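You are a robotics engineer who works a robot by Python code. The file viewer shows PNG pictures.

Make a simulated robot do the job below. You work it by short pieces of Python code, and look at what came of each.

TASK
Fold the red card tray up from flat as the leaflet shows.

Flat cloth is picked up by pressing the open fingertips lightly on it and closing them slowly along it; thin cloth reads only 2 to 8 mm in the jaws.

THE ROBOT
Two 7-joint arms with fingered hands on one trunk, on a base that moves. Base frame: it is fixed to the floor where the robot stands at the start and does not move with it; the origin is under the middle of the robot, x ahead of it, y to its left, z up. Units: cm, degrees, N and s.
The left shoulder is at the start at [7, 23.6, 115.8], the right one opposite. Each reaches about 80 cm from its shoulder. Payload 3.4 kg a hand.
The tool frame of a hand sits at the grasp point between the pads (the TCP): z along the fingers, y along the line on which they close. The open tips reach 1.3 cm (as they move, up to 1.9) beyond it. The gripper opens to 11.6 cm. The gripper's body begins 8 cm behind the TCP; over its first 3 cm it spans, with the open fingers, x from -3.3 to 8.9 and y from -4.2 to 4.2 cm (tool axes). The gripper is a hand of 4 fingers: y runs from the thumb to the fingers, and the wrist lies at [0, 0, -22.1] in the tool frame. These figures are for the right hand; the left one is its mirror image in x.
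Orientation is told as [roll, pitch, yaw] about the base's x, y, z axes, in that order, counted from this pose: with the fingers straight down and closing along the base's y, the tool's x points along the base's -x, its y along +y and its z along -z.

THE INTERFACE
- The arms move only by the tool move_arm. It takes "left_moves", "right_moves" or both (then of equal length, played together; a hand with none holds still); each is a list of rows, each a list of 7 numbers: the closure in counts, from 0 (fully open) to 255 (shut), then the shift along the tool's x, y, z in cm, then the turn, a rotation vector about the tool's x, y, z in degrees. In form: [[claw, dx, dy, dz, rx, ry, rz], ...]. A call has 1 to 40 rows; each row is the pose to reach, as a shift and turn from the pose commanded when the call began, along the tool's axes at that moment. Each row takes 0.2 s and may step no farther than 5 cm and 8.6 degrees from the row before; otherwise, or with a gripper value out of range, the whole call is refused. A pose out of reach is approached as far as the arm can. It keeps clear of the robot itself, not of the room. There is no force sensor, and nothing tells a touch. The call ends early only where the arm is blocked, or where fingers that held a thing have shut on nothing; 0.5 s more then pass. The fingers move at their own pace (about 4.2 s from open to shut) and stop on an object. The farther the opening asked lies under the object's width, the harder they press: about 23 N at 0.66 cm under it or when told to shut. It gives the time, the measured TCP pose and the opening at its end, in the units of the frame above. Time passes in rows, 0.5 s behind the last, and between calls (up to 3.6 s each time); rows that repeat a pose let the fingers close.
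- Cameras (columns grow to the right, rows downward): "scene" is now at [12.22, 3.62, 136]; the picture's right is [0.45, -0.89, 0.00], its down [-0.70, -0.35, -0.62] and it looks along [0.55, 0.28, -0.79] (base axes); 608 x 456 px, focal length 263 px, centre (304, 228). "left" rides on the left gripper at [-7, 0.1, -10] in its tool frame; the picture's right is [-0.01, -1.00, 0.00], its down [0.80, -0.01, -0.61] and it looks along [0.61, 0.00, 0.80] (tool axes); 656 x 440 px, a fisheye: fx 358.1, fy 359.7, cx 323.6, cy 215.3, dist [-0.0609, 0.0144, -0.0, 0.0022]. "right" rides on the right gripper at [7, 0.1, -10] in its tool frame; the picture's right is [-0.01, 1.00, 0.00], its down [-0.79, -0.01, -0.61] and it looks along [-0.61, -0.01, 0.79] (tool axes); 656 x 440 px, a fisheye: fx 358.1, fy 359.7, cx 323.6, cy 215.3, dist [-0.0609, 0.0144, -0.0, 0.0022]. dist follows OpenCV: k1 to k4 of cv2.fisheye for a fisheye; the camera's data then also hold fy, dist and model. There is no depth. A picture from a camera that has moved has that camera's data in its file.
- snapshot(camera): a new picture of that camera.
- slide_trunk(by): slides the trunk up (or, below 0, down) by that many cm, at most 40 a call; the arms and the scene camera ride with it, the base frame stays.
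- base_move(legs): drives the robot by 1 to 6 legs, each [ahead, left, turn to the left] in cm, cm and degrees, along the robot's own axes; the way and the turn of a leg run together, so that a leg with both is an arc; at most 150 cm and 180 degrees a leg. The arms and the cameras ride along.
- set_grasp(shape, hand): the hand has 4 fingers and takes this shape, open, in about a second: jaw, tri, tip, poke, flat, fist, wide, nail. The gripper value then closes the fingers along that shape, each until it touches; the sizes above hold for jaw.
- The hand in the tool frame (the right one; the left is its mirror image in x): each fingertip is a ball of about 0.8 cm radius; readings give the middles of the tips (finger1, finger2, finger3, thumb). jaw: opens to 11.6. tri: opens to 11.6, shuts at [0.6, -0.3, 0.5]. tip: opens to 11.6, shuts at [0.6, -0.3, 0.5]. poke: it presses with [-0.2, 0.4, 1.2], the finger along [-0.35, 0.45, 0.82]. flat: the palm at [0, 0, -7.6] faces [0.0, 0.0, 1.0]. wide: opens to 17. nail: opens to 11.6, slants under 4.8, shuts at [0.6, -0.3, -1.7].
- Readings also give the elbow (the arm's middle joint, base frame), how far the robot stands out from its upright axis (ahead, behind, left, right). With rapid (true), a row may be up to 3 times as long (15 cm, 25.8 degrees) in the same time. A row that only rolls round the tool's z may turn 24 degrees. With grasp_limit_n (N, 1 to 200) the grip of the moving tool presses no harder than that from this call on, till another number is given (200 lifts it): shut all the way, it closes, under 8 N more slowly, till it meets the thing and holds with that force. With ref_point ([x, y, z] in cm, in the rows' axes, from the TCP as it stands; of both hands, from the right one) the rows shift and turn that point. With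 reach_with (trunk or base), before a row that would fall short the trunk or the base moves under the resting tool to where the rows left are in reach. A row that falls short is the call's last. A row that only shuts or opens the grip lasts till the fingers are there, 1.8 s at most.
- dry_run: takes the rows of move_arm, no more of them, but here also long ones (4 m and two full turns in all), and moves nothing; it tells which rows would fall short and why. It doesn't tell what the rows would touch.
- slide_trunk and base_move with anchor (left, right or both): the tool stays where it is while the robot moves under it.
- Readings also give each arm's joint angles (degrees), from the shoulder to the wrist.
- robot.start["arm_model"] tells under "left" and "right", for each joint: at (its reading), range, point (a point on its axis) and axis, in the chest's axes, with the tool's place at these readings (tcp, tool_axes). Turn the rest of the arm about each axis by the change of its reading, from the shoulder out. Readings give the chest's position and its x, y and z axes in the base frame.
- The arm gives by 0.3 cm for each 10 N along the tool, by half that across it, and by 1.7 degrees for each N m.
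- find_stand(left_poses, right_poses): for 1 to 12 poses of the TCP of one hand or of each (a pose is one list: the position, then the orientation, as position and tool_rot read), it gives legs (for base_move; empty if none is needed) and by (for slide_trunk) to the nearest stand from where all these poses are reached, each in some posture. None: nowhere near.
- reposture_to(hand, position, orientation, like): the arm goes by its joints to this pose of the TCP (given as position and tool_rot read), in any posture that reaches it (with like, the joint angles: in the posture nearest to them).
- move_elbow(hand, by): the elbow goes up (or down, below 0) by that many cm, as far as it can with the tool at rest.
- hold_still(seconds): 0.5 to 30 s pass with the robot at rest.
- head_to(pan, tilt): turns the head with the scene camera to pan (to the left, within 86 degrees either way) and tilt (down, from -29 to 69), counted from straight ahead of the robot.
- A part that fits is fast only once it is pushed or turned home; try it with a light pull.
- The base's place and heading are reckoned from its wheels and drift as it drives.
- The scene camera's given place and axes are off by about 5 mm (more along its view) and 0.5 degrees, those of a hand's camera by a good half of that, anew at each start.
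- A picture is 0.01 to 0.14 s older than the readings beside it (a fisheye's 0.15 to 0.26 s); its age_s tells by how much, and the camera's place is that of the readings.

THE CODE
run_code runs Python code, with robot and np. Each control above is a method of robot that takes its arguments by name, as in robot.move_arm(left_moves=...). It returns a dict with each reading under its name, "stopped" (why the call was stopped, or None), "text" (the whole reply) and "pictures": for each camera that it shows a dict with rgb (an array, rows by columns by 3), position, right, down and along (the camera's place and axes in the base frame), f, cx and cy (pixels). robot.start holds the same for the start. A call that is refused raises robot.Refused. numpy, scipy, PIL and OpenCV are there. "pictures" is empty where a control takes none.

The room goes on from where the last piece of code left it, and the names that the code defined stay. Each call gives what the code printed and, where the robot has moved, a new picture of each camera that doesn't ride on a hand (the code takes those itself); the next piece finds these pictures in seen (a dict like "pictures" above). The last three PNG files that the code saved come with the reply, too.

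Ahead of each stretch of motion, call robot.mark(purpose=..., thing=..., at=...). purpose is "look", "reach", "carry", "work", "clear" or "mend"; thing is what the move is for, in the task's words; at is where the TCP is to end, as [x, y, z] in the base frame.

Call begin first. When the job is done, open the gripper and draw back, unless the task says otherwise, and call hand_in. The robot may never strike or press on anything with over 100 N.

Request:
begin()

```text
The code runs in /workdir/runs/start0.
clock: 0.0
left_position: [32.93, 24.87, 104.02]
left_tool_rot: [-0.1, 0.1, 0.0]
left_finger_gap: 11.6
left_shape: jaw
left_fingertips: [[-1.85, 6.55, 0.51], [1.94, 6.6, 0.49], [1.92, -6.59, 0.51], [-1.89, -6.63, 0.47]]
left_joint angles: [-3.7, 126.9, 19.9, 134.5, -53.4, 74.3, -42.8]
left_elbow: [10.72, 44.97, 132.75]
right_position: [28.47, 0.64, 97.9]
right_tool_rot: [0.0, 0.1, 0.0]
right_finger_gap: 11.57
right_shape: jaw
right_fingertips: [[1.89, 6.59, 0.48], [-1.98, 6.61, 0.51], [-1.92, -6.66, 0.41], [1.89, -6.57, 0.58]]
right_joint angles: [91.0, 17.5, -82.1, 123.4, 95.3, -96.3, 16.2]
right_elbow: [33.88, -28.76, 116.74]
trunk travel left (down, up): [-66.4, 27.6]
robot x, y, heading: [-0.41, 0.38, 0.1]
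stands out: [42.4, 26.3, 52.7, 35.2]
chest position: [0.21, 0.03, 115.76]
chest axes: [[1.0, 0.0, -0.002], [0.0, 1.0, -0.001], [0.002, 0.001, 1.0]]
head pan, tilt: [26.7, 51.6]
at 0 s; pictures: scene
```

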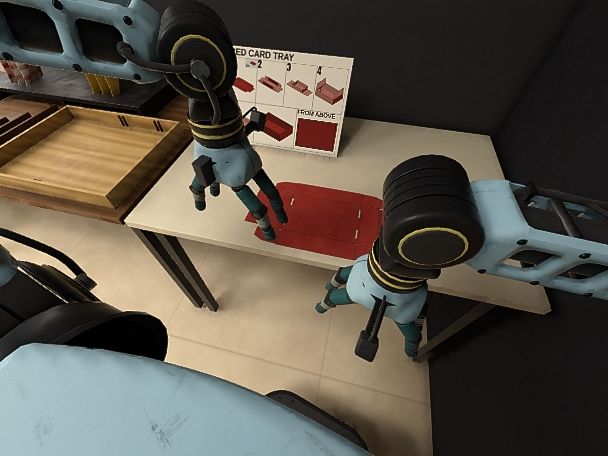

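```python
from PIL import Image
import cv2, json
print(robot.start.keys())
def save(pic,name,scale=2,crop=None):
    im=pic['rgb']
    if crop: im=im[crop[1]:crop[3],crop[0]:crop[2]]
    im=cv2.resize(np.asarray(im),None,fx=scale,fy=scale,interpolation=cv2.INTER_CUBIC)
    Image.fromarray(im).save(name)
P={}
for c in ['scene','left','right']:
    r=robot.snapshot(camera=c); P[c]=r['pictures'][c]
    print({k:v for k,v in P[c].items() if k!='rgb'})
    save(P[c],c+'.png')
print(robot.start['arm_model'])
```

```text
dict_keys(['stopped', 'text', 'clock', 'left_position', 'left_tool_rot', 'left_finger_gap', 'left_shape', 'left_fingertips', 'left_joint angles', 'left_elbow', 'right_position', 'right_tool_rot', 'right_finger_gap', 'right_shape', 'right_fingertips', 'right_joint angles', 'right_elbow', 'trunk travel left (down, up)', 'robot x, y, heading', 'stands out', 'chest position', 'chest axes', 'head pan, tilt', 'pictures', 'arm_model'])
{'position': array([ 12.22,   3.62, 136.  ]), 'right': array([ 0.4493, -0.8934,  0.    ]), 'down': array([-0.7013, -0.3526, -0.6195]), 'along': array([ 0.5535,  0.2784, -0.785 ]), 'f': 262.6, 'cx': 304.0, 'cy': 228.0, 'age_s': 0.035}
{'position': array([ 39.91,  24.84, 114.07]), 'right': array([ 9.1e-03, -1.0e+00,  5.0e-04]), 'down': array([-0.7941, -0.0069,  0.6077]), 'along': array([-0.6076, -0.0059, -0.7942]), 'f': 358.1, 'cx': 323.6, 'cy': 215.3, 'fy': 359.7, 'dist': array([-0.0609,  0.0144, -0.    ,  0.0022]), 'model': 'fisheye', 'age_s': 0.229}
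{'position': array([ 21.56,   0.78, 107.93]), 'right': array([ 0.0084,  1.    , -0.0016]), 'down': array([ 0.7949, -0.0057,  0.6068]), 'along': array([ 0.6067, -0.0064, -0.7949]), 'f': 358.1, 'cx': 323.6, 'cy': 215.3, 'fy': 359.7, 'dist': array([-0.0609,  0.0144, -0.    ,  0.0022]), 'model': 'fisheye', 'age_s': 0.212}
{'left': {'at': [-3.66, 126.88, 19.9, 134.53, -53.36, 74.35, -42.79], 'range': [[-66.0, 170.0], [-23.0, 147.0], [-147.0, 147.0], [2.0, 144.0], [-164.0, 164.0], [-115.0, 115.0], [-172.0, 172.0]], 'point': [[6.77, 16.81, 0.04], [6.77, 23.5, 0.05], [7.07, 30.06, 4.97], [10.52, 44.77, 17.06], [18.88, 39.14, 16.11], [32.39, 24.56, 10.57], [32.41, 24.56, 5.07]], 'axis': [[0.0, -1.0, -0.001], [0.9981, 0.0001, -0.0617], [-0.037, -0.7993, -0.5997], [0.2932, 0.565, -0.7712], [-0.655, 0.7063, 0.2684], [0.7338, 0.6794, 0.0029], [-0.003, -0.0009, 1.0]], 'slides': [False, False, False, False, False, False, False], 'tcp': [32.46, 24.58, -11.57], 'tool_axes': [[-1.0, 0.0, -0.003], [0.0, 1.0, 0.0009], [0.003, 0.0009, -1.0]]}, 'right': {'at': [91.01, 17.52, -82.15, 123.37, 95.27, -96.27, 16.16], 'range': [[-66.0, 170.0], [-23.0, 147.0], [-147.0, 147.0], [2.0, 144.0], [-164.0, 164.0], [-115.0, 115.0], [-172.0, 172.0]], 'point': [[6.77, -17.03, 0.01], [6.77, -23.72, 0.0], [14.59, -26.19, 0.15], [33.69, -29.24, 0.91], [33.74, -19.21, 2.25], [28.01, 0.49, 4.51], [28.02, 0.5, -0.99]], 'axis': [[0.0, -1.0, -0.001], [0.0196, 0.001, -0.9998], [0.9535, -0.301, 0.0184], [-0.0605, -0.1312, 0.9895], [-0.2777, 0.9544, 0.1096], [0.9603, 0.2791, 0.003], [0.0028, 0.0011, -1.0]], 'slides': [False, False, False, False, False, False, False], 'tcp': [28.07, 0.51, -17.63], 'tool_axes': [[-1.0, -0.0008, -0.0028], [-0.0008, 1.0, 0.0011], [0.0028, 0.0011, -1.0]]}}
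at 0 s; pictures: scene.png, left.png, right.png
```

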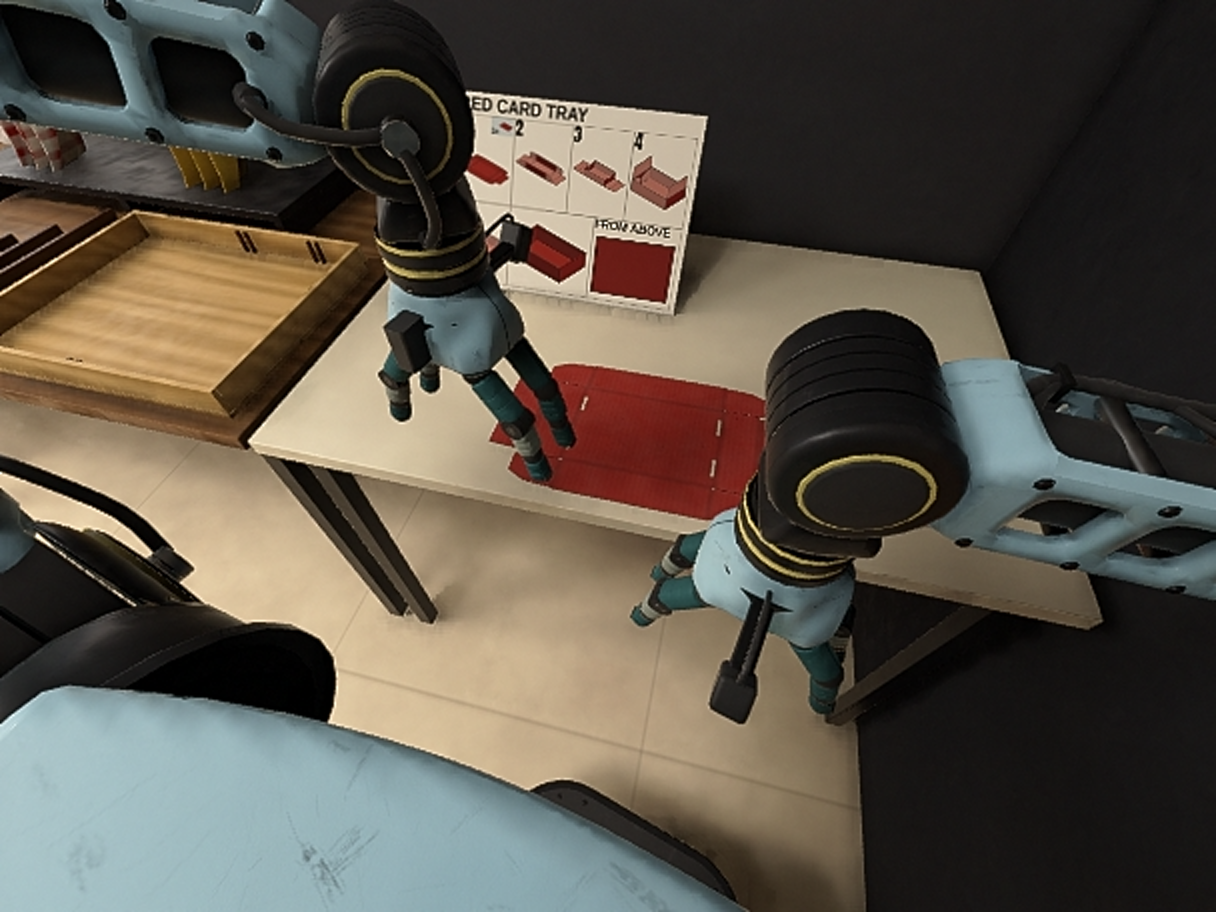

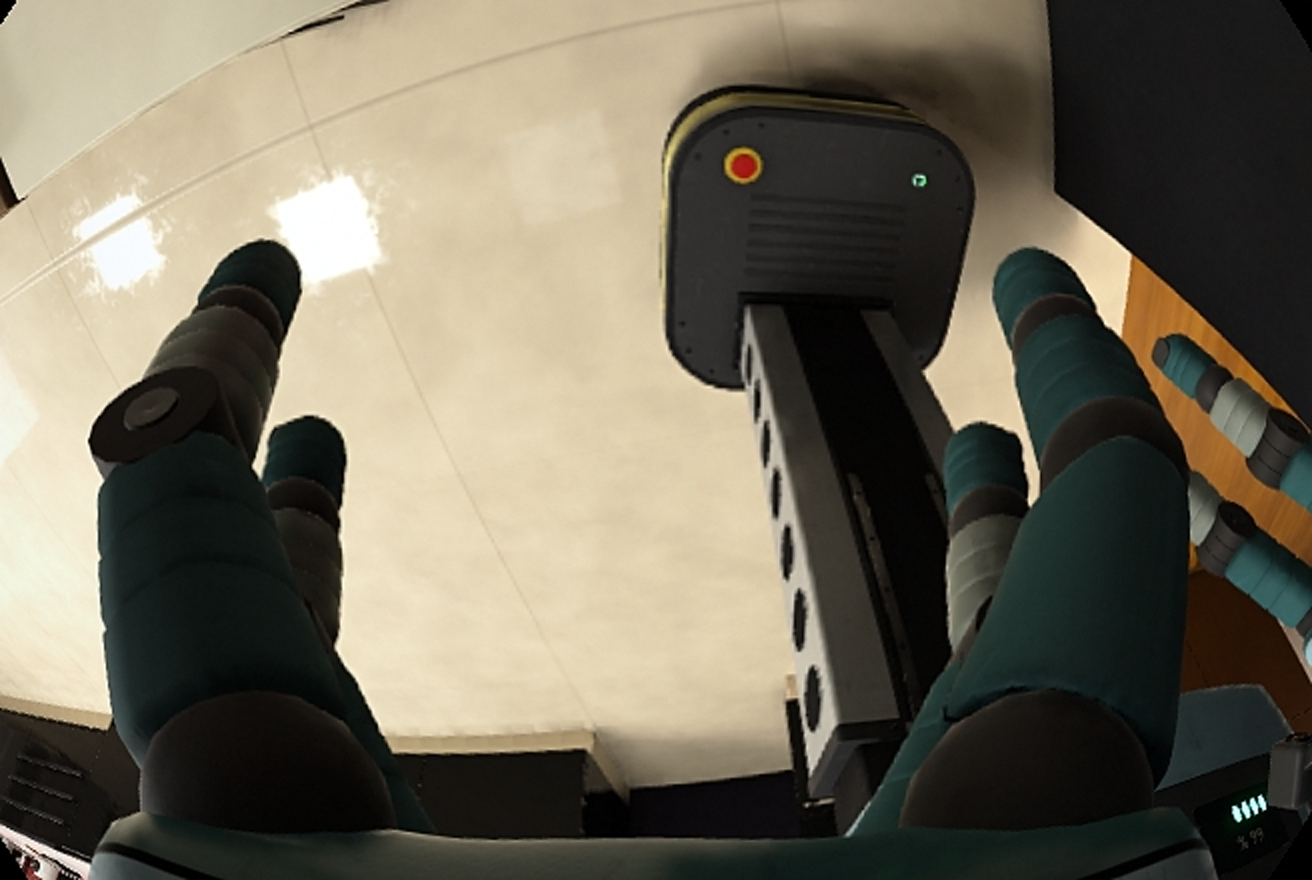

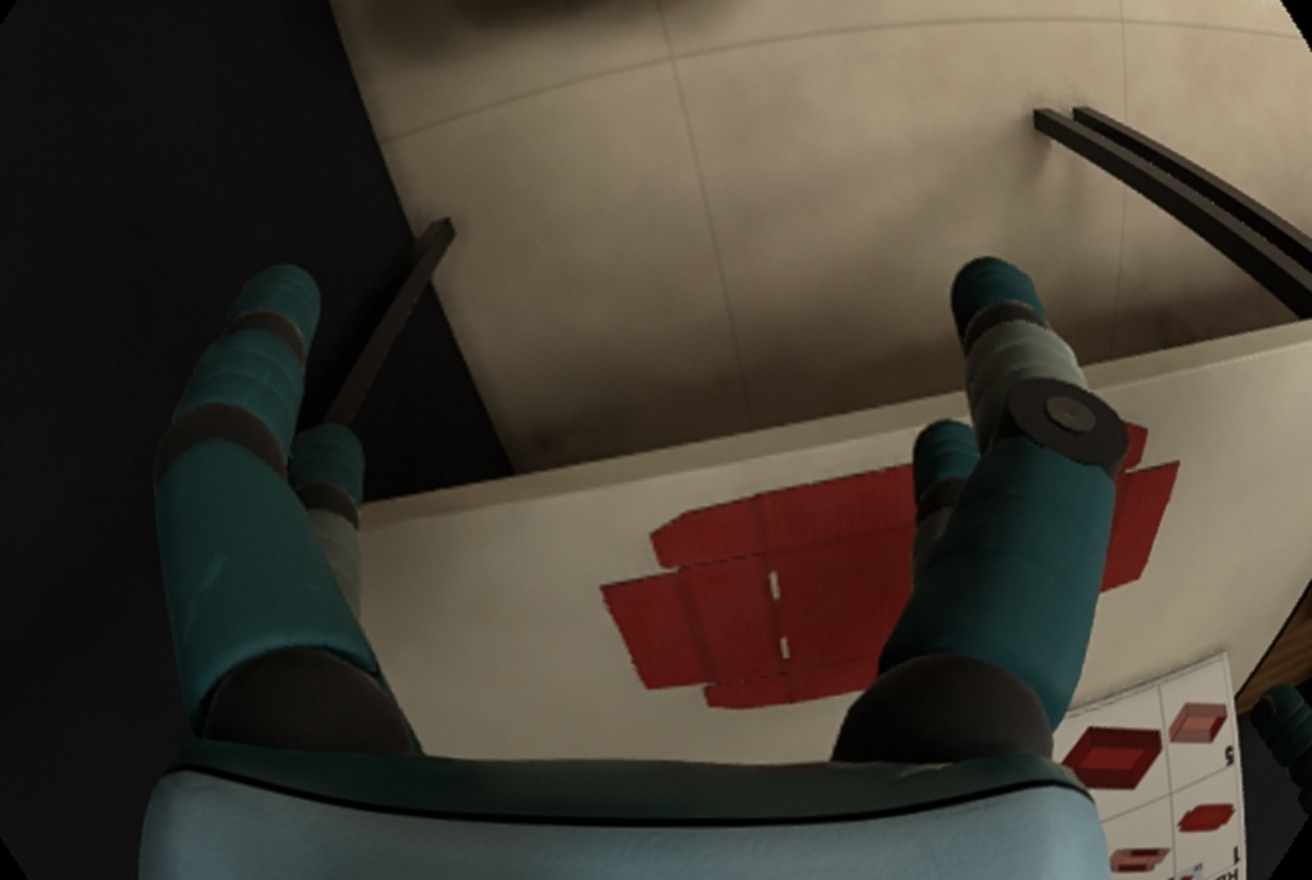

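```python
def ray(pic,u,v):
    if pic.get('model')=='fisheye':
        K=np.array([[pic['f'],0,pic['cx']],[0,pic['fy'],pic['cy']],[0,0,1]])
        d=cv2.fisheye.undistortPoints(np.array([[[u,v]]],float),K,np.array(pic['dist'],float).reshape(4,1))[0,0]
        x,y=d
    else:
        x=(u-pic['cx'])/pic['f'];y=(v-pic['cy'])/pic['f']
    r=x*pic['right']+y*pic['down']+pic['along']
    return r/np.linalg.norm(r)
def onz(pic,u,v,z):
    r=ray(pic,u,v);p=pic['position'];return p+r*(z-p[2])/r[2]
def proj(pic,X):
    X=np.atleast_2d(X)-pic['position']
    c=np.stack([X@pic['right'],X@pic['down'],X@pic['along']],1)
    if pic.get('model')=='fisheye':
        r=np.hypot(c[:,0],c[:,1]);th=np.arctan2(r,c[:,2]);k=pic['dist']
        td=th*(1+k[0]*th**2+k[1]*th**4+k[2]*th**6+k[3]*th**8)
        s=td/np.maximum(r,1e-9)
        return np.stack([pic['cx']+pic['f']*c[:,0]*s,pic['cy']+pic['fy']*c[:,1]*s],1)
    return np.stack([pic['cx']+pic['f']*c[:,0]/c[:,2],pic['cy']+pic['f']*c[:,1]/c[:,2]],1)
def tri(obs):
    A=np.zeros((3,3));b=np.zeros(3)
    for pic,u,v in obs:
        r=ray(pic,u,v);M=np.eye(3)-np.outer(r,r);A+=M;b+=M@pic['position']
    X=np.linalg.solve(A,b)
    return X,[np.linalg.norm(np.cross(X-pic['position'],ray(pic,u,v))) for pic,u,v in obs]
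np.set_printoptions(precision=2,suppress=True)
print(tri([(P['scene'],719/2,428/2),(P['right'],785/2,648/2)]))
print(tri([(P['scene'],713/2,468/2),(P['right'],774/2,586/2)]))
print(tri([(P['scene'],489/2,440/2),(P['right'],1179/2,461/2)]))
print(tri([(P['scene'],675/2,314/2),(P['right'],1056/2,722/2)]))
save(P['scene'],'a.png',8,(225,35,365,165))
im=np.rot90(P['right']['rgb'][310:440,510:656],2)
Image.fromarray(cv2.resize(np.ascontiguousarray(im),None,fx=7,fy=7,interpolation=cv2.INTER_CUBIC)).save('b.png')
save(P['scene'],'c.png',7,(235,170,395,270))
```

```text
(array([67.73, 11.81, 75.44]), [np.float64(0.5956729397527103), np.float64(0.5956729397527062)])
(array([60.36, 10.05, 75.05]), [np.float64(0.6239645347639531), np.float64(0.6239645347639428)])
(array([50.78, 43.48, 73.83]), [np.float64(0.16419527226903033), np.float64(0.1641952722690301)])
(array([58.95, 22.19, 94.5 ]), [np.float64(4.969522663591246), np.float64(4.969522663591248)])
at 0 s; pictures: a.png, b.png, c.png
```

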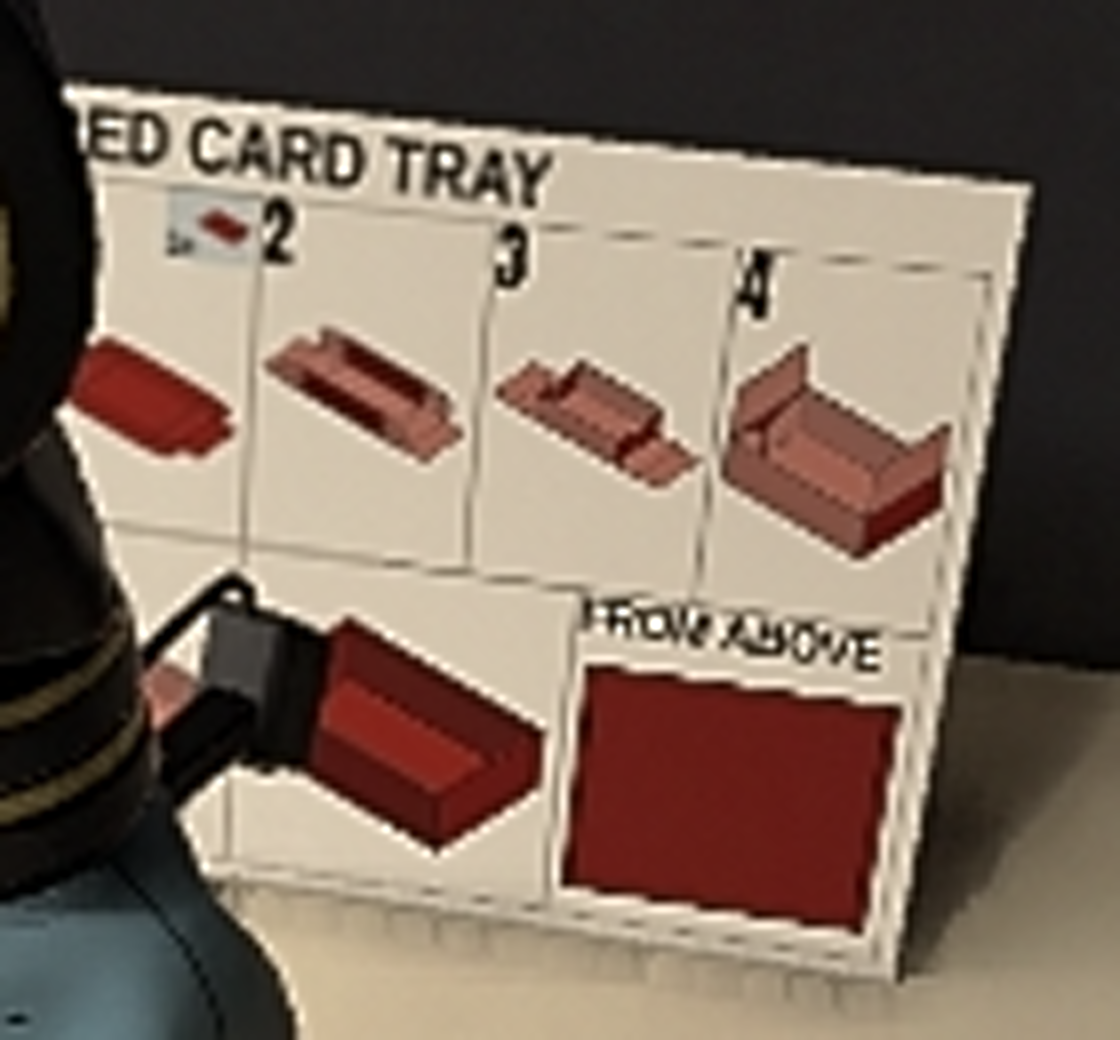

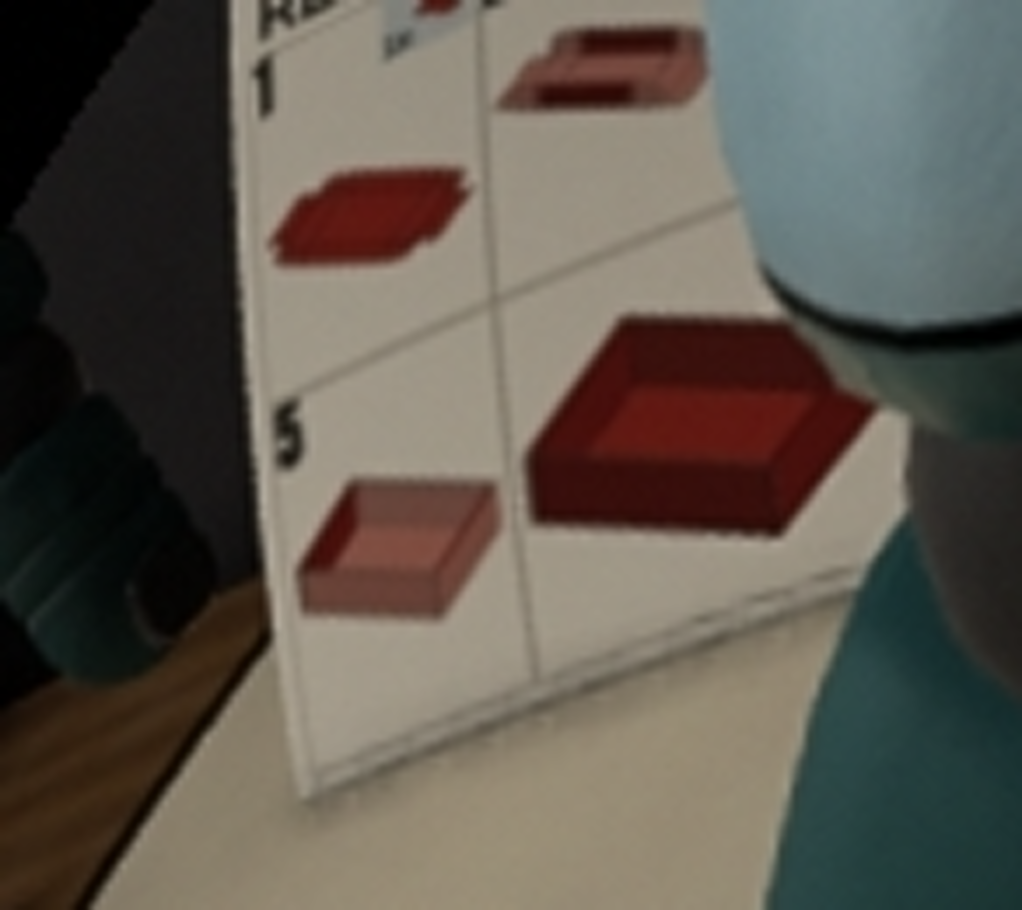

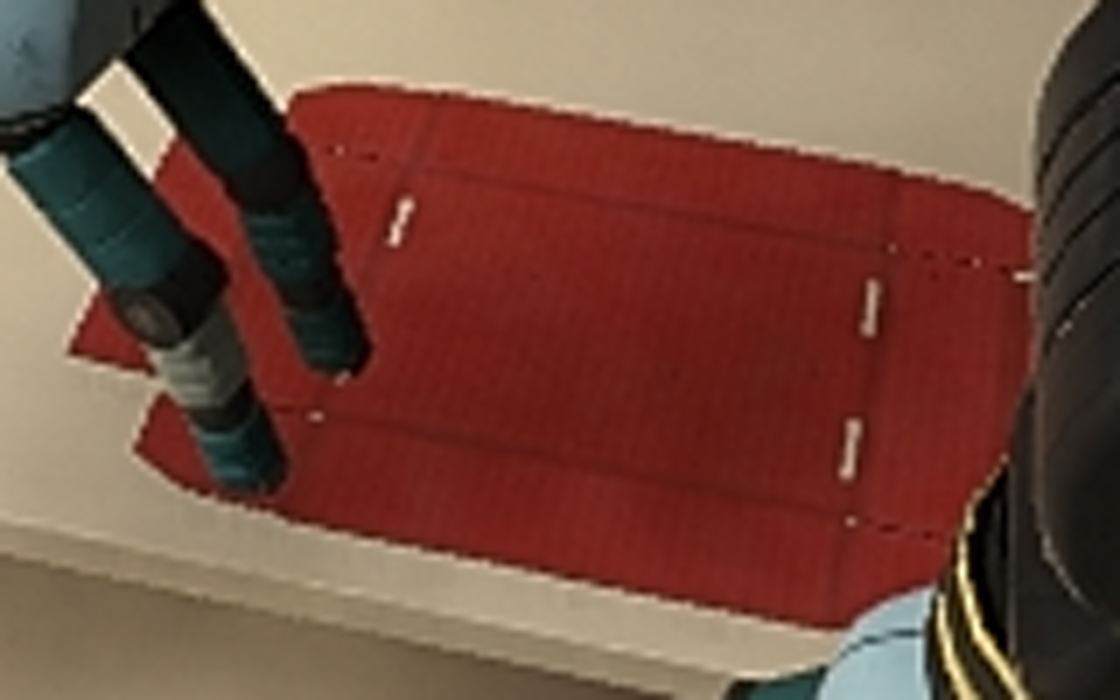

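```python
def rect(pic,z,x0,x1,y0,y1,s=10,name=None,grid=10,T=None):
    xs=np.arange(x1,x0,-1/s);ys=np.arange(y1,y0,-1/s)
    X,Y=np.meshgrid(xs,ys,indexing='ij')
    pts=np.stack([X.ravel(),Y.ravel(),np.full(X.size,z)],1)
    if T is not None: pts=T(pts)
    uv=proj(pic,pts).astype(np.float32)
    im=cv2.remap(np.asarray(pic['rgb']),uv[:,0].reshape(X.shape),uv[:,1].reshape(X.shape),cv2.INTER_CUBIC)
    if grid:
        for x in np.arange(np.ceil(x0/grid)*grid,x1,grid):
            r=int((x1-x)*s);cv2.line(im,(0,r),(12,r),(0,255,255),1);cv2.putText(im,'%g'%x,(14,r+4),0,0.4,(0,255,255),1)
            for y in np.arange(np.ceil(y0/grid)*grid,y1,grid):
                cv2.circle(im,(int((y1-y)*s),r),1,(0,255,255),-1)
        for y in np.arange(np.ceil(y0/grid)*grid,y1,grid):
            c=int((y1-y)*s);cv2.line(im,(c,0),(c,12),(0,255,255),1);cv2.putText(im,'%g'%y,(c-8,24),0,0.4,(0,255,255),1)
    if name: Image.fromarray(im).save(name)
    return im
rect(P['scene'],75,20,130,-50,80,9,'a.png');
rect(P['right'],75,20,130,-50,80,9,'b.png');
rect(P['scene'],0,-20,150,-100,120,5,'c.png',20);
```

```text
at 0 s; pictures: a.png, b.png, c.png
```

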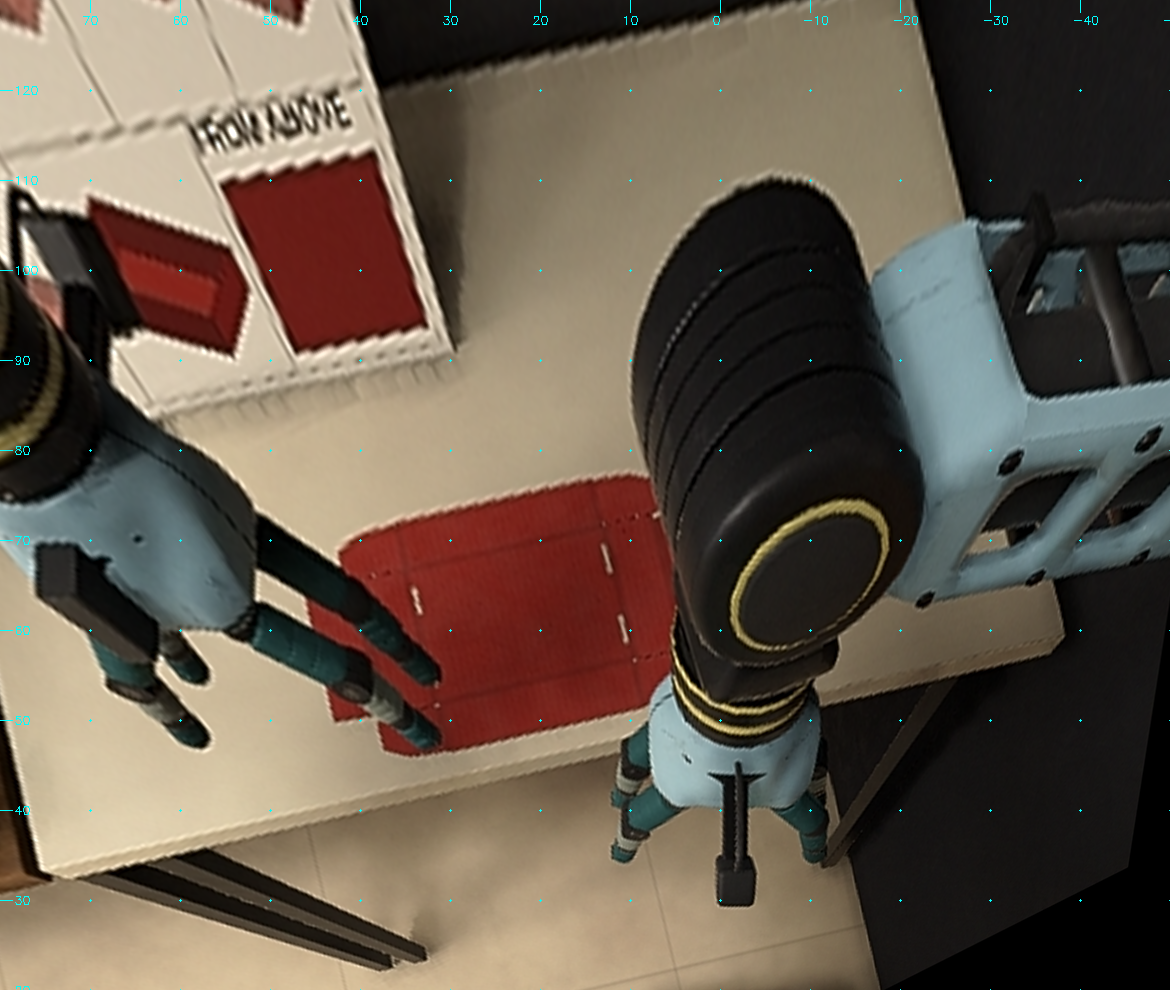

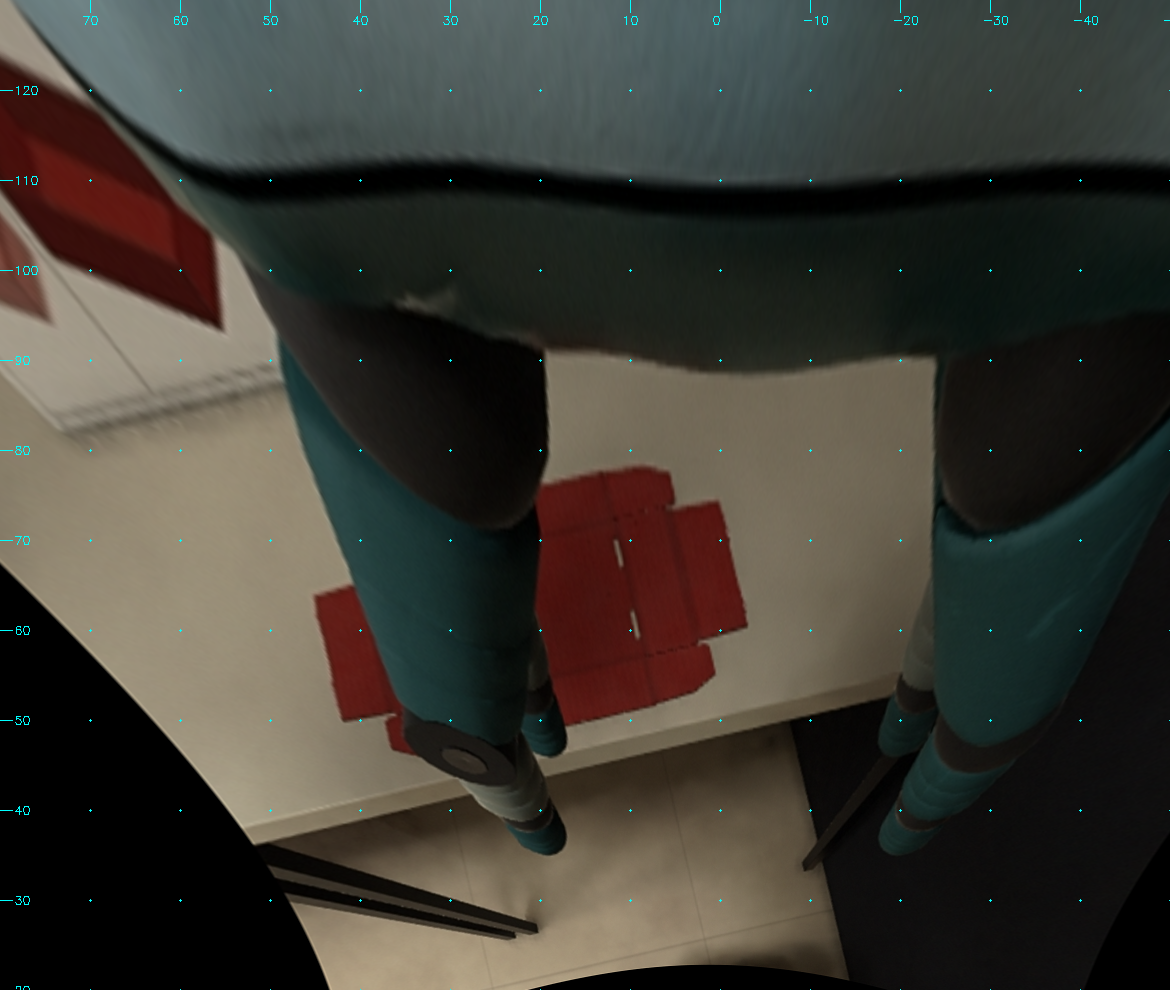

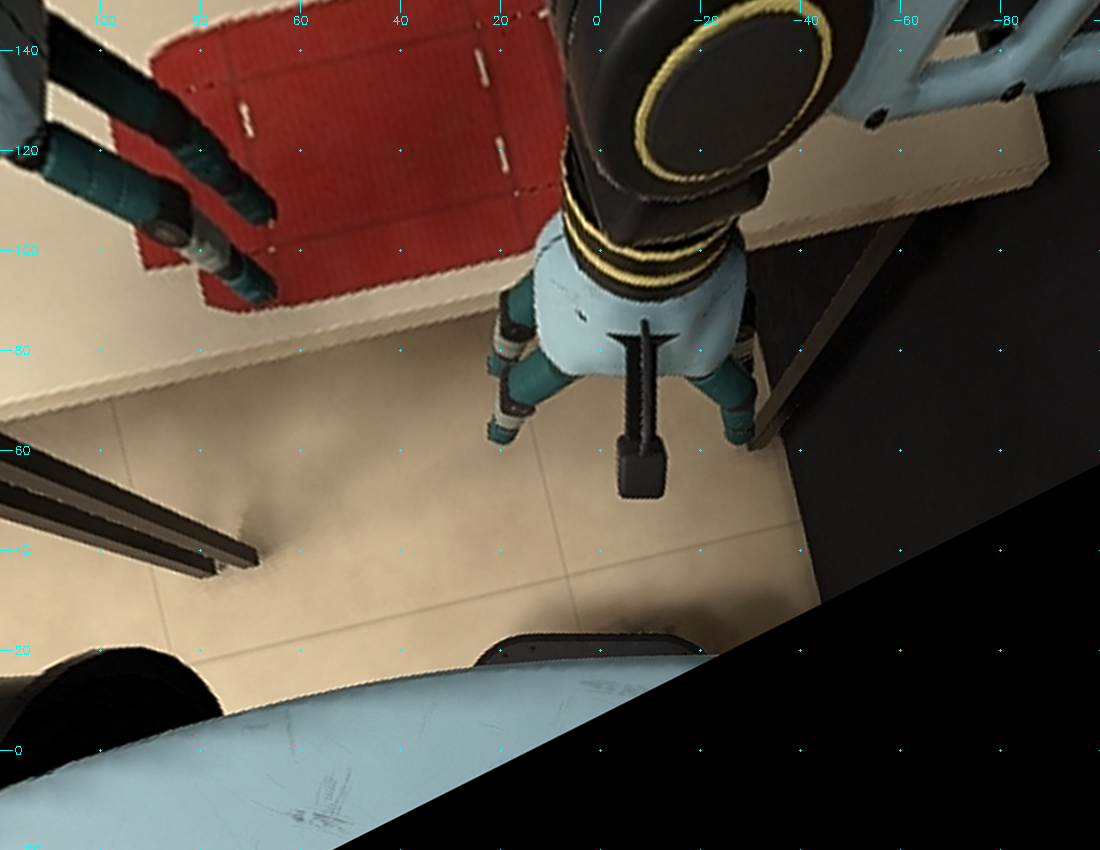

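```python
from scipy.spatial.transform import Rotation as Rot, Slerp
from scipy.optimize import least_squares
AM=robot.start['arm_model']
R0=np.diag([-1.,1,-1])
def rpy2R(r): return Rot.from_euler('xyz',r,degrees=True).as_matrix()@R0
def R2rpy(R): return Rot.from_matrix(R@R0.T).as_euler('xyz',degrees=True)
def fk(h,q):
    m=AM[h];R=np.eye(3);t=np.zeros(3);pts=[]
    for i in range(7):
        p=np.array(m['point'][i]);a=np.array(m['axis'][i]);a=a/np.linalg.norm(a)
        pts.append(R@p+t)
        Ri=Rot.from_rotvec(a*np.radians(q[i]-m['at'][i])).as_matrix()
        t=t+R@(p-Ri@p);R=R@Ri
    return R@np.array(m['tcp'])+t,R@np.array(m['tool_axes']).T,np.array(pts)
def ik(h,p,R,q0,w=0.01):
    lo,hi=np.array(AM[h]['range']).T
    def f(q):
        pp,RR,_=fk(h,q)
        return np.r_[pp-p,np.degrees(Rot.from_matrix(RR@R.T).as_rotvec())*0.5,w*(q-q0)]
    s=least_squares(f,np.clip(q0,lo+3.1,hi-3.1),bounds=(lo+3,hi-3))
    return s.x,np.linalg.norm(s.fun[:6])
for D,cz in [(40,115.8),(44,115.8),(42,108)]:
    print('D',D,'chest',cz)
    for h,uv,rpy in [('right',(11,-3,0),(0,0,90)),('right',(-11,-3,0),(0,0,90)),('right',(0,-21,0),(0,0,0)),('right',(0,-6,3),(0,0,0)),('right',(0,-9,3),(-25,0,0)),('left',(0,7,1),(-25,0,0)),('left',(0,7,1),(0,-25,90)),('left',(0,21,0),(0,0,180)),('left',(0,21,0),(0,0,0))]:
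        q,e=ik(h,np.array([D+uv[0],uv[1],75+uv[2]-cz]),rpy2R(rpy),np.array(AM[h]['at']))
        print(h,uv,rpy,q.round(0),round(e,2),'elbow',fk(h,q)[2][3])
```

```text
D 40 chest 115.8
right (11, -3, 0) (0, 0, 90) [  74.    9. -102.   63.   82.  -70. -123.] 0.08 elbow [ 32.98 -25.33  -8.13]
right (-11, -3, 0) (0, 0, 90) [  82.   18. -120.  116.   68.  -65.  -76.] 0.03 elbow [ 33.1  -29.9   -4.94]
right (0, -21, 0) (0, 0, 0) [  73.   53. -105.  109.   70.  -67.  -29.] 0.02 elbow [ 24.4  -43.93  -6.05]
right (0, -6, 3) (0, 0, 0) [  76.   28. -102.  102.   73.  -75.  -12.] 0.01 elbow [ 31.37 -33.88  -6.88]
right (0, -9, 3) (-25, 0, 0) [  80.   12. -110.   91.   76.  -93.   -7.] 0.02 elbow [ 33.44 -26.95  -5.86]
left (0, 7, 1) (-25, 0, 0) [-63. 144.  27. 120. -68.  15. -38.] 6.83 elbow [28.31 38.5   8.23]
left (0, 7, 1) (0, -25, 90) [-63. 144.  42. 126. -95.  59.  83.] 16.45 elbow [28.43 38.01  8.77]
left (0, 21, 0) (0, 0, 180) [-63. 144.  23. 116. -88.  34. 155.] 3.33 elbow [28.25 38.66  8.1 ]
left (0, 21, 0) (0, 0, 0) [-63. 144.  23. 116. -89.  34. -24.] 3.34 elbow [28.25 38.66  8.1 ]
D 44 chest 115.8
right (11, -3, 0) (0, 0, 90) [  72.    2.  -98.   45.   83.  -71. -134.] 0.14 elbow [ 32.77 -21.59  -8.68]
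right (-11, -3, 0) (0, 0, 90) [  81.   20. -116.  109.   71.  -66.  -84.] 0.04 elbow [ 32.87 -30.46  -5.43]
right (0, -21, 0) (0, 0, 0) [  73.   48. -103.   99.   74.  -68.  -34.] 0.02 elbow [ 25.99 -42.31  -6.41]
right (0, -6, 3) (0, 0, 0) [  76.   25. -101.   93.   76.  -75.  -19.] 0.02 elbow [ 31.87 -32.56  -6.89]
right (0, -9, 3) (-25, 0, 0) [  79.   10. -109.   81.   76.  -92.  -15.] 0.03 elbow [ 33.55 -25.74  -5.89]
left (0, 7, 1) (-25, 0, 0) [-63. 144.  29. 115. -57.  17. -49.] 8.11 elbow [28.32 38.46  8.27]
left (0, 7, 1) (0, -25, 90) [-63. 144.  42. 122. -94.  58.  78.] 17.33 elbow [28.44 38.    8.78]
left (0, 21, 0) (0, 0, 180) [-63. 144.  24. 110. -81.  34. 147.] 4.72 elbow [28.27 38.61  8.14]
left (0, 21, 0) (0, 0, 0) [-63. 144.  24. 110. -81.  34. -33.] 4.72 elbow [28.27 38.61  8.14]
D 42 chest 108
right (11, -3, 0) (0, 0, 90) [  80.   11.  -96.   65.   85.  -79. -124.] 0.08 elbow [ 33.74 -25.95  -4.84]
right (-11, -3, 0) (0, 0, 90) [  85.   24. -107.  121.   76.  -76.  -81.] 0.03 elbow [ 32.7  -32.38  -2.95]
right (0, -21, 0) (0, 0, 0) [ 79.  56. -97. 112.  78. -78. -31.] 0.02 elbow [ 24.18 -44.67  -3.76]
right (0, -6, 3) (0, 0, 0) [ 82.  29. -95. 104.  81. -83. -14.] 0.01 elbow [ 31.79 -34.44  -3.87]
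right (0, -9, 3) (-25, 0, 0) [  87.   15. -104.   93.   82. -100.  -10.] 0.02 elbow [ 33.84 -27.98  -2.18]
left (0, 7, 1) (-25, 0, 0) [-63. 144.  37. 115. -61.  27. -41.] 2.23 elbow [28.41 38.15  8.59]
left (0, 7, 1) (0, -25, 90) [-63. 144.  52. 123. -88.  70.  79.] 13.42 elbow [28.45 37.74  9.18]
left (0, 21, 0) (0, 0, 180) [-59. 144.  31. 112. -76.  46. 147.] 0.11 elbow [27.74 38.37  9.8 ]
left (0, 21, 0) (0, 0, 0) [-59. 144.  31. 112. -77.  46. -32.] 0.03 elbow [27.75 38.37  9.78]
at 0 s; pictures: none, as the robot has not moved
```

```python
th=np.radians(12.5);U=np.array([np.cos(th),np.sin(th),0]);V=np.array([-np.sin(th),np.cos(th),0]);Z=np.array([0,0,1.])
C=np.array([61.8,21.5,75.])
goal=C-41*U+1.0*V
d=goal[:2]-np.array([-0.41,0.38])
a=-th/2;leg=np.array([[np.cos(a),-np.sin(a)],[np.sin(a),np.cos(a)]])@d
print(goal,leg)
robot.mark(purpose='reach',thing='red card tray',at=list(goal+28.5*U+23*Z))
r=robot.base_move(legs=[[float(leg[0]),float(leg[1]),12.4]])
r=robot.head_to(pan=0,tilt=60)
print(r['text'])
```

```text
[21.56 13.6  75.  ] [23.27 10.75]
clock: 3.3
left_position: [47.99, 44.44, 103.94]
left_tool_rot: [-0.1, 0.1, 12.5]
left_finger_gap: 11.6
left_shape: jaw
left_fingertips: [[-1.85, 6.55, 0.51], [1.94, 6.6, 0.49], [1.92, -6.59, 0.51], [-1.89, -6.63, 0.47]]
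left_joint angles: [-3.6, 126.8, 19.8, 134.6, -53.4, 74.4, -42.8]
left_elbow: [22.35, 59.36, 132.7]
right_position: [49.03, 20.08, 98.08]
right_tool_rot: [0.0, 0.1, 12.5]
right_finger_gap: 11.57
right_shape: jaw
right_fingertips: [[1.89, 6.59, 0.48], [-1.98, 6.61, 0.51], [-1.92, -6.66, 0.41], [1.89, -6.57, 0.58]]
right_joint angles: [91.0, 17.5, -82.1, 123.3, 95.3, -96.3, 16.1]
right_elbow: [60.86, -7.97, 116.67]
trunk travel left (down, up): [-66.4, 27.6]
robot x, y, heading: [21.41, 13.46, 12.5]
stands out: [42.4, 26.3, 52.7, 35.2]
chest position: [21.57, 13.35, 115.82]
chest axes: [[0.9764, 0.2161, -0.002], [-0.2161, 0.9764, -0.001], [0.0018, 0.0014, 1.0]]
head pan, tilt: [0.1, 59.9]
at 3 s; pictures: scene
```

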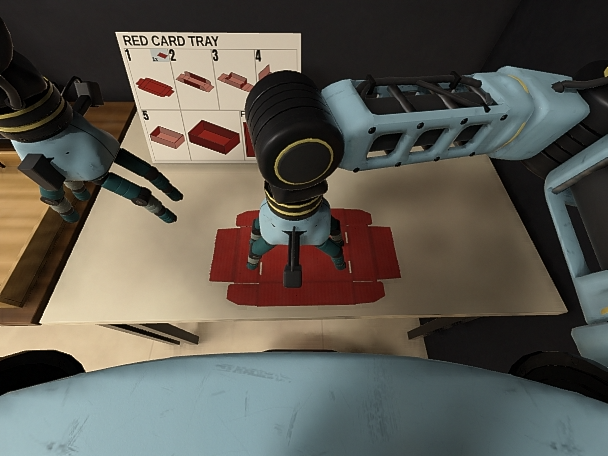

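```python
ST=r
def snap(c): return robot.snapshot(camera=c)['pictures'][c]
def snapavg(c,n=4):
    ps=[snap(c) for _ in range(n)];p=dict(ps[0]);p['rgb']=np.mean([q['rgb'] for q in ps],0).round().astype(np.uint8);return p
P1={c:snapavg(c) for c in ['scene','left','right']}
save(P1['right'],'a.png',2)
save(P1['scene'],'b.png',5,(190,190,420,330))
save(P1['scene'],'c.png',6,(110,25,310,170))
for c in P1: print({k:v for k,v in P1[c].items() if k!='rgb'})
```

```text
{'position': array([ 33.19,  15.96, 134.94]), 'right': array([ 0.22, -0.98,  0.  ]), 'down': array([-0.85, -0.19, -0.5 ]), 'along': array([ 0.49,  0.11, -0.87]), 'f': 262.6, 'cx': 304.0, 'cy': 228.0, 'age_s': 0.031}
{'position': array([ 54.91,  46.1 , 113.98]), 'right': array([ 0.23, -0.97,  0.  ]), 'down': array([-0.77, -0.18,  0.61]), 'along': array([-0.59, -0.14, -0.79]), 'f': 358.1, 'cx': 323.6, 'cy': 215.3, 'fy': 359.7, 'dist': array([-0.06,  0.01, -0.  ,  0.  ]), 'model': 'fisheye', 'age_s': 0.225}
{'position': array([ 42.29,  18.63, 107.91]), 'right': array([-0.21,  0.98, -0.  ]), 'down': array([0.78, 0.17, 0.6 ]), 'along': array([ 0.59,  0.12, -0.8 ]), 'f': 358.1, 'cx': 323.6, 'cy': 215.3, 'fy': 359.7, 'dist': array([-0.06,  0.01, -0.  ,  0.  ]), 'model': 'fisheye', 'age_s': 0.207}
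at 3 s; pictures: a.png, b.png, c.png
```

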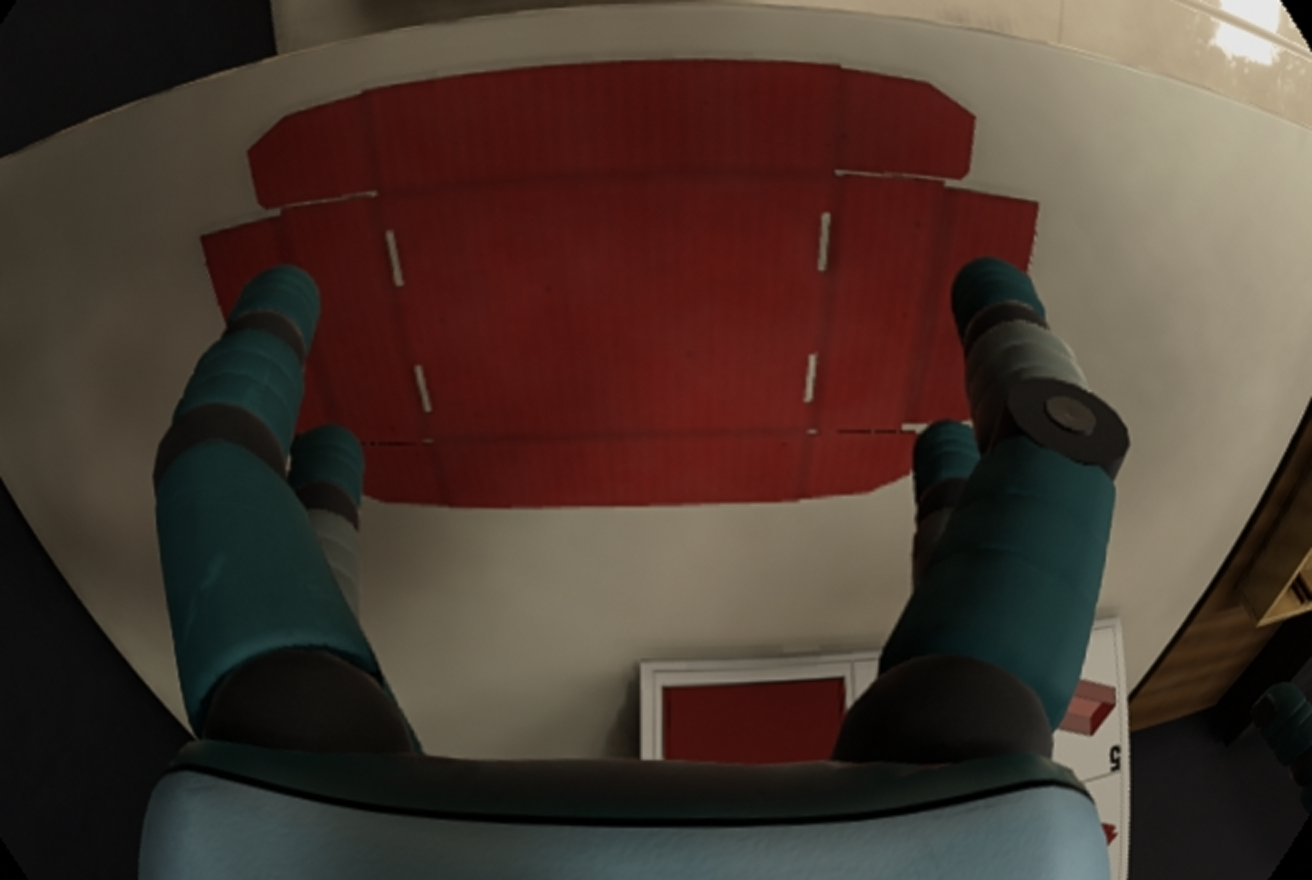

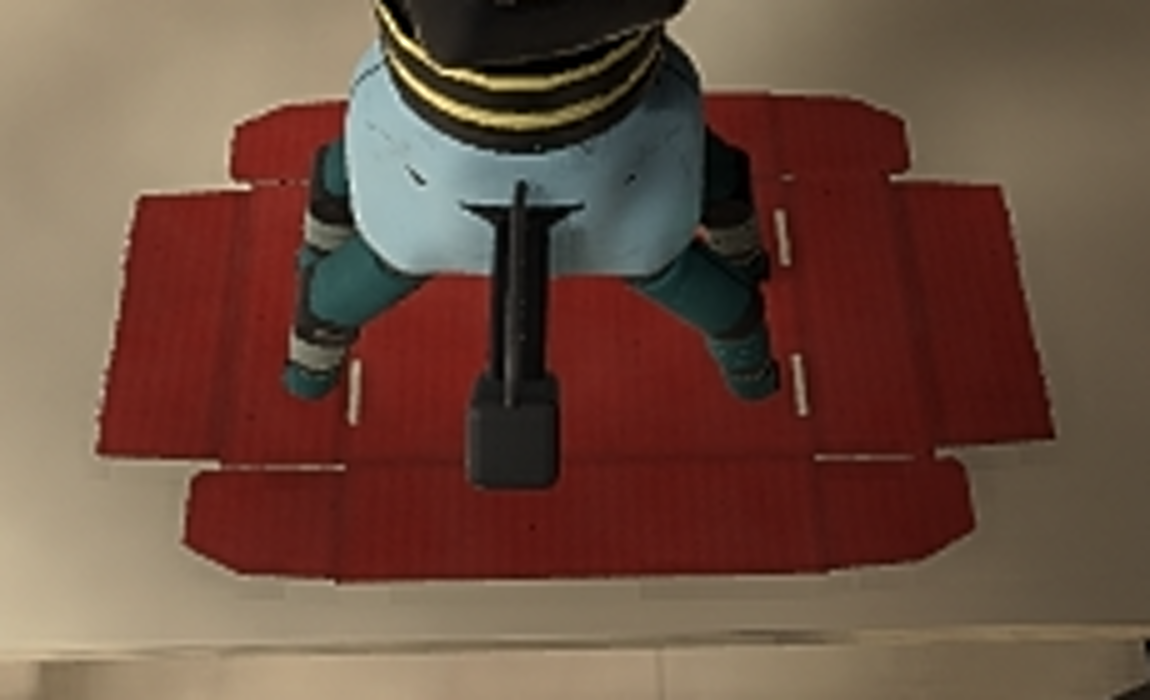

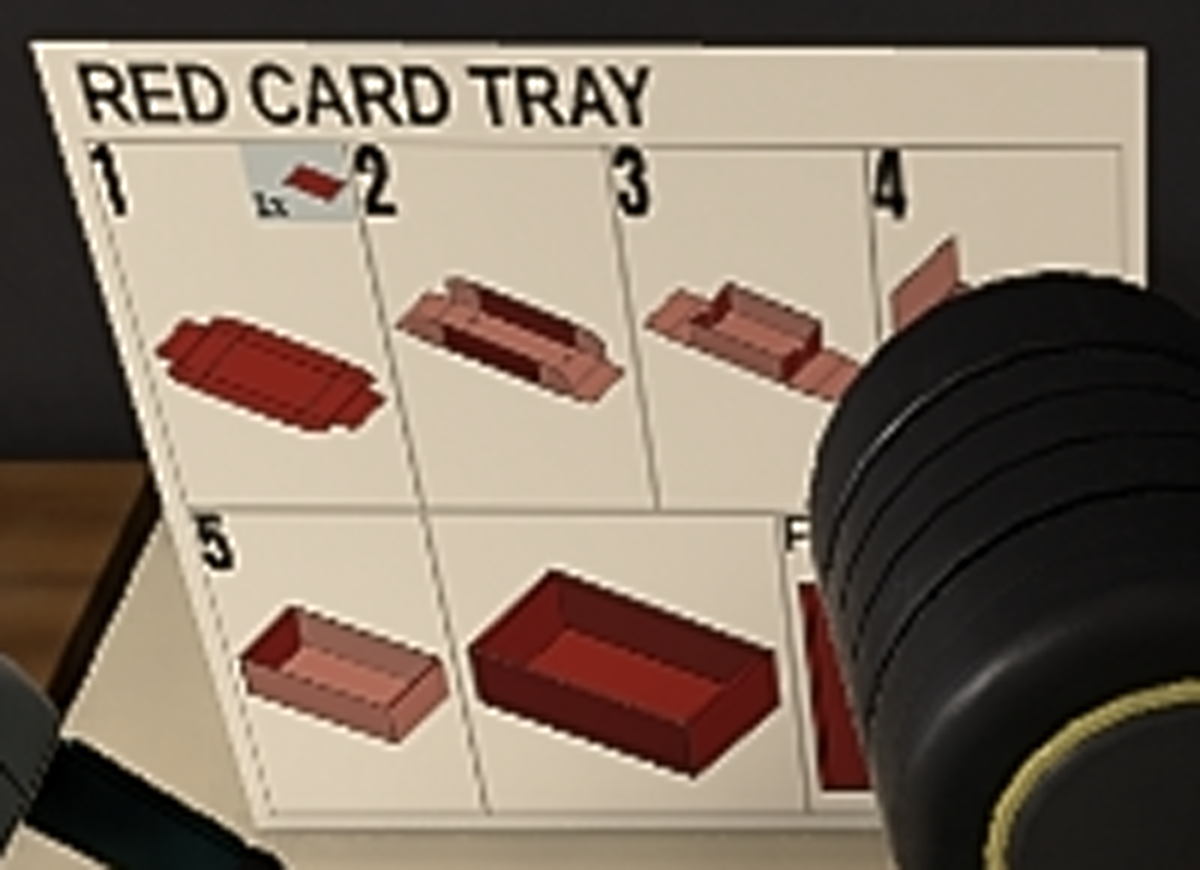

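```python
def toT(X): X=np.asarray(X)-C; return np.stack([X@U,X@V,X@Z],-1)
def frT(p): p=np.asarray(p,float); return C+p[...,0:1]*U+p[...,1:2]*V+p[...,2:3]*Z
S=lambda x,y:(P1['scene'],190+x/5,190+y/5)
Rr=lambda x,y:(P1['right'],x/2,y/2)
for n,o in {'slot nr':[S(800,385),Rr(394,258)],'slot fr':[S(783,237),Rr(423,388)],'slot nl':[S(355,392),Rr(824,241)],
 'inner nr':[S(1056,438),Rr(201,237)],'inner nl':[S(95,454),Rr(1039,202)],'wall nl':[S(335,584),Rr(840,64)],'wall nr':[S(829,573),Rr(362,91)],
 'ear nr':[S(976,527),Rr(247,152)],'ear nl':[S(183,541),Rr(976,117)],'ear nl2':[S(238,575),Rr(930,82)],'ear nr2':[S(926,561),Rr(286,117)],
 'cor nl':[S(346,467),Rr(835,172)],'cor nr':[S(815,457),Rr(378,194)],'wall fr':[S(770,92),Rr(450,507)],'cor fr':[S(786,178),Rr(428,441)]}.items():
    X,e=tri(o);print(n,toT(X),round(e[0],2))
im=rect(P1['right'],0,-18,16,-27,27,24,None,5,frT);Image.fromarray(np.clip(im*1.7,0,255).astype(np.uint8)).save('a.png')
im=rect(P1['scene'],0,-18,16,-27,27,24,'b.png',5,frT)
```

```text
slot nr [-8.64 -9.07  7.17] 0.32
slot fr [-0.49 -9.57  4.89] 0.58
slot nl [ -1.47  13.27 -12.04] 0.26
inner nr [-10.05 -20.41   4.91] 0.21
inner nl [-8.55 24.09 -2.76] 0.46
wall nl [-15.25  10.92  -0.78] 0.65
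wall nr [-16.06  -9.67   6.5 ] 0.01
ear nr [-14.07 -16.09   5.67] 0.11
ear nl [-13.18  18.61  -1.61] 0.55
ear nl2 [-14.78  15.68  -1.29] 0.56
ear nr2 [-15.32 -13.93   5.34] 0.04
cor nl [-8.15 12.11 -5.82] 0.46
cor nr [-11.6   -9.41   7.01] 0.17
wall fr [  8.99 -10.08   3.21] 0.66
cor fr [  3.21 -10.15   4.25] 0.54
at 3 s; pictures: a.png, b.png
```

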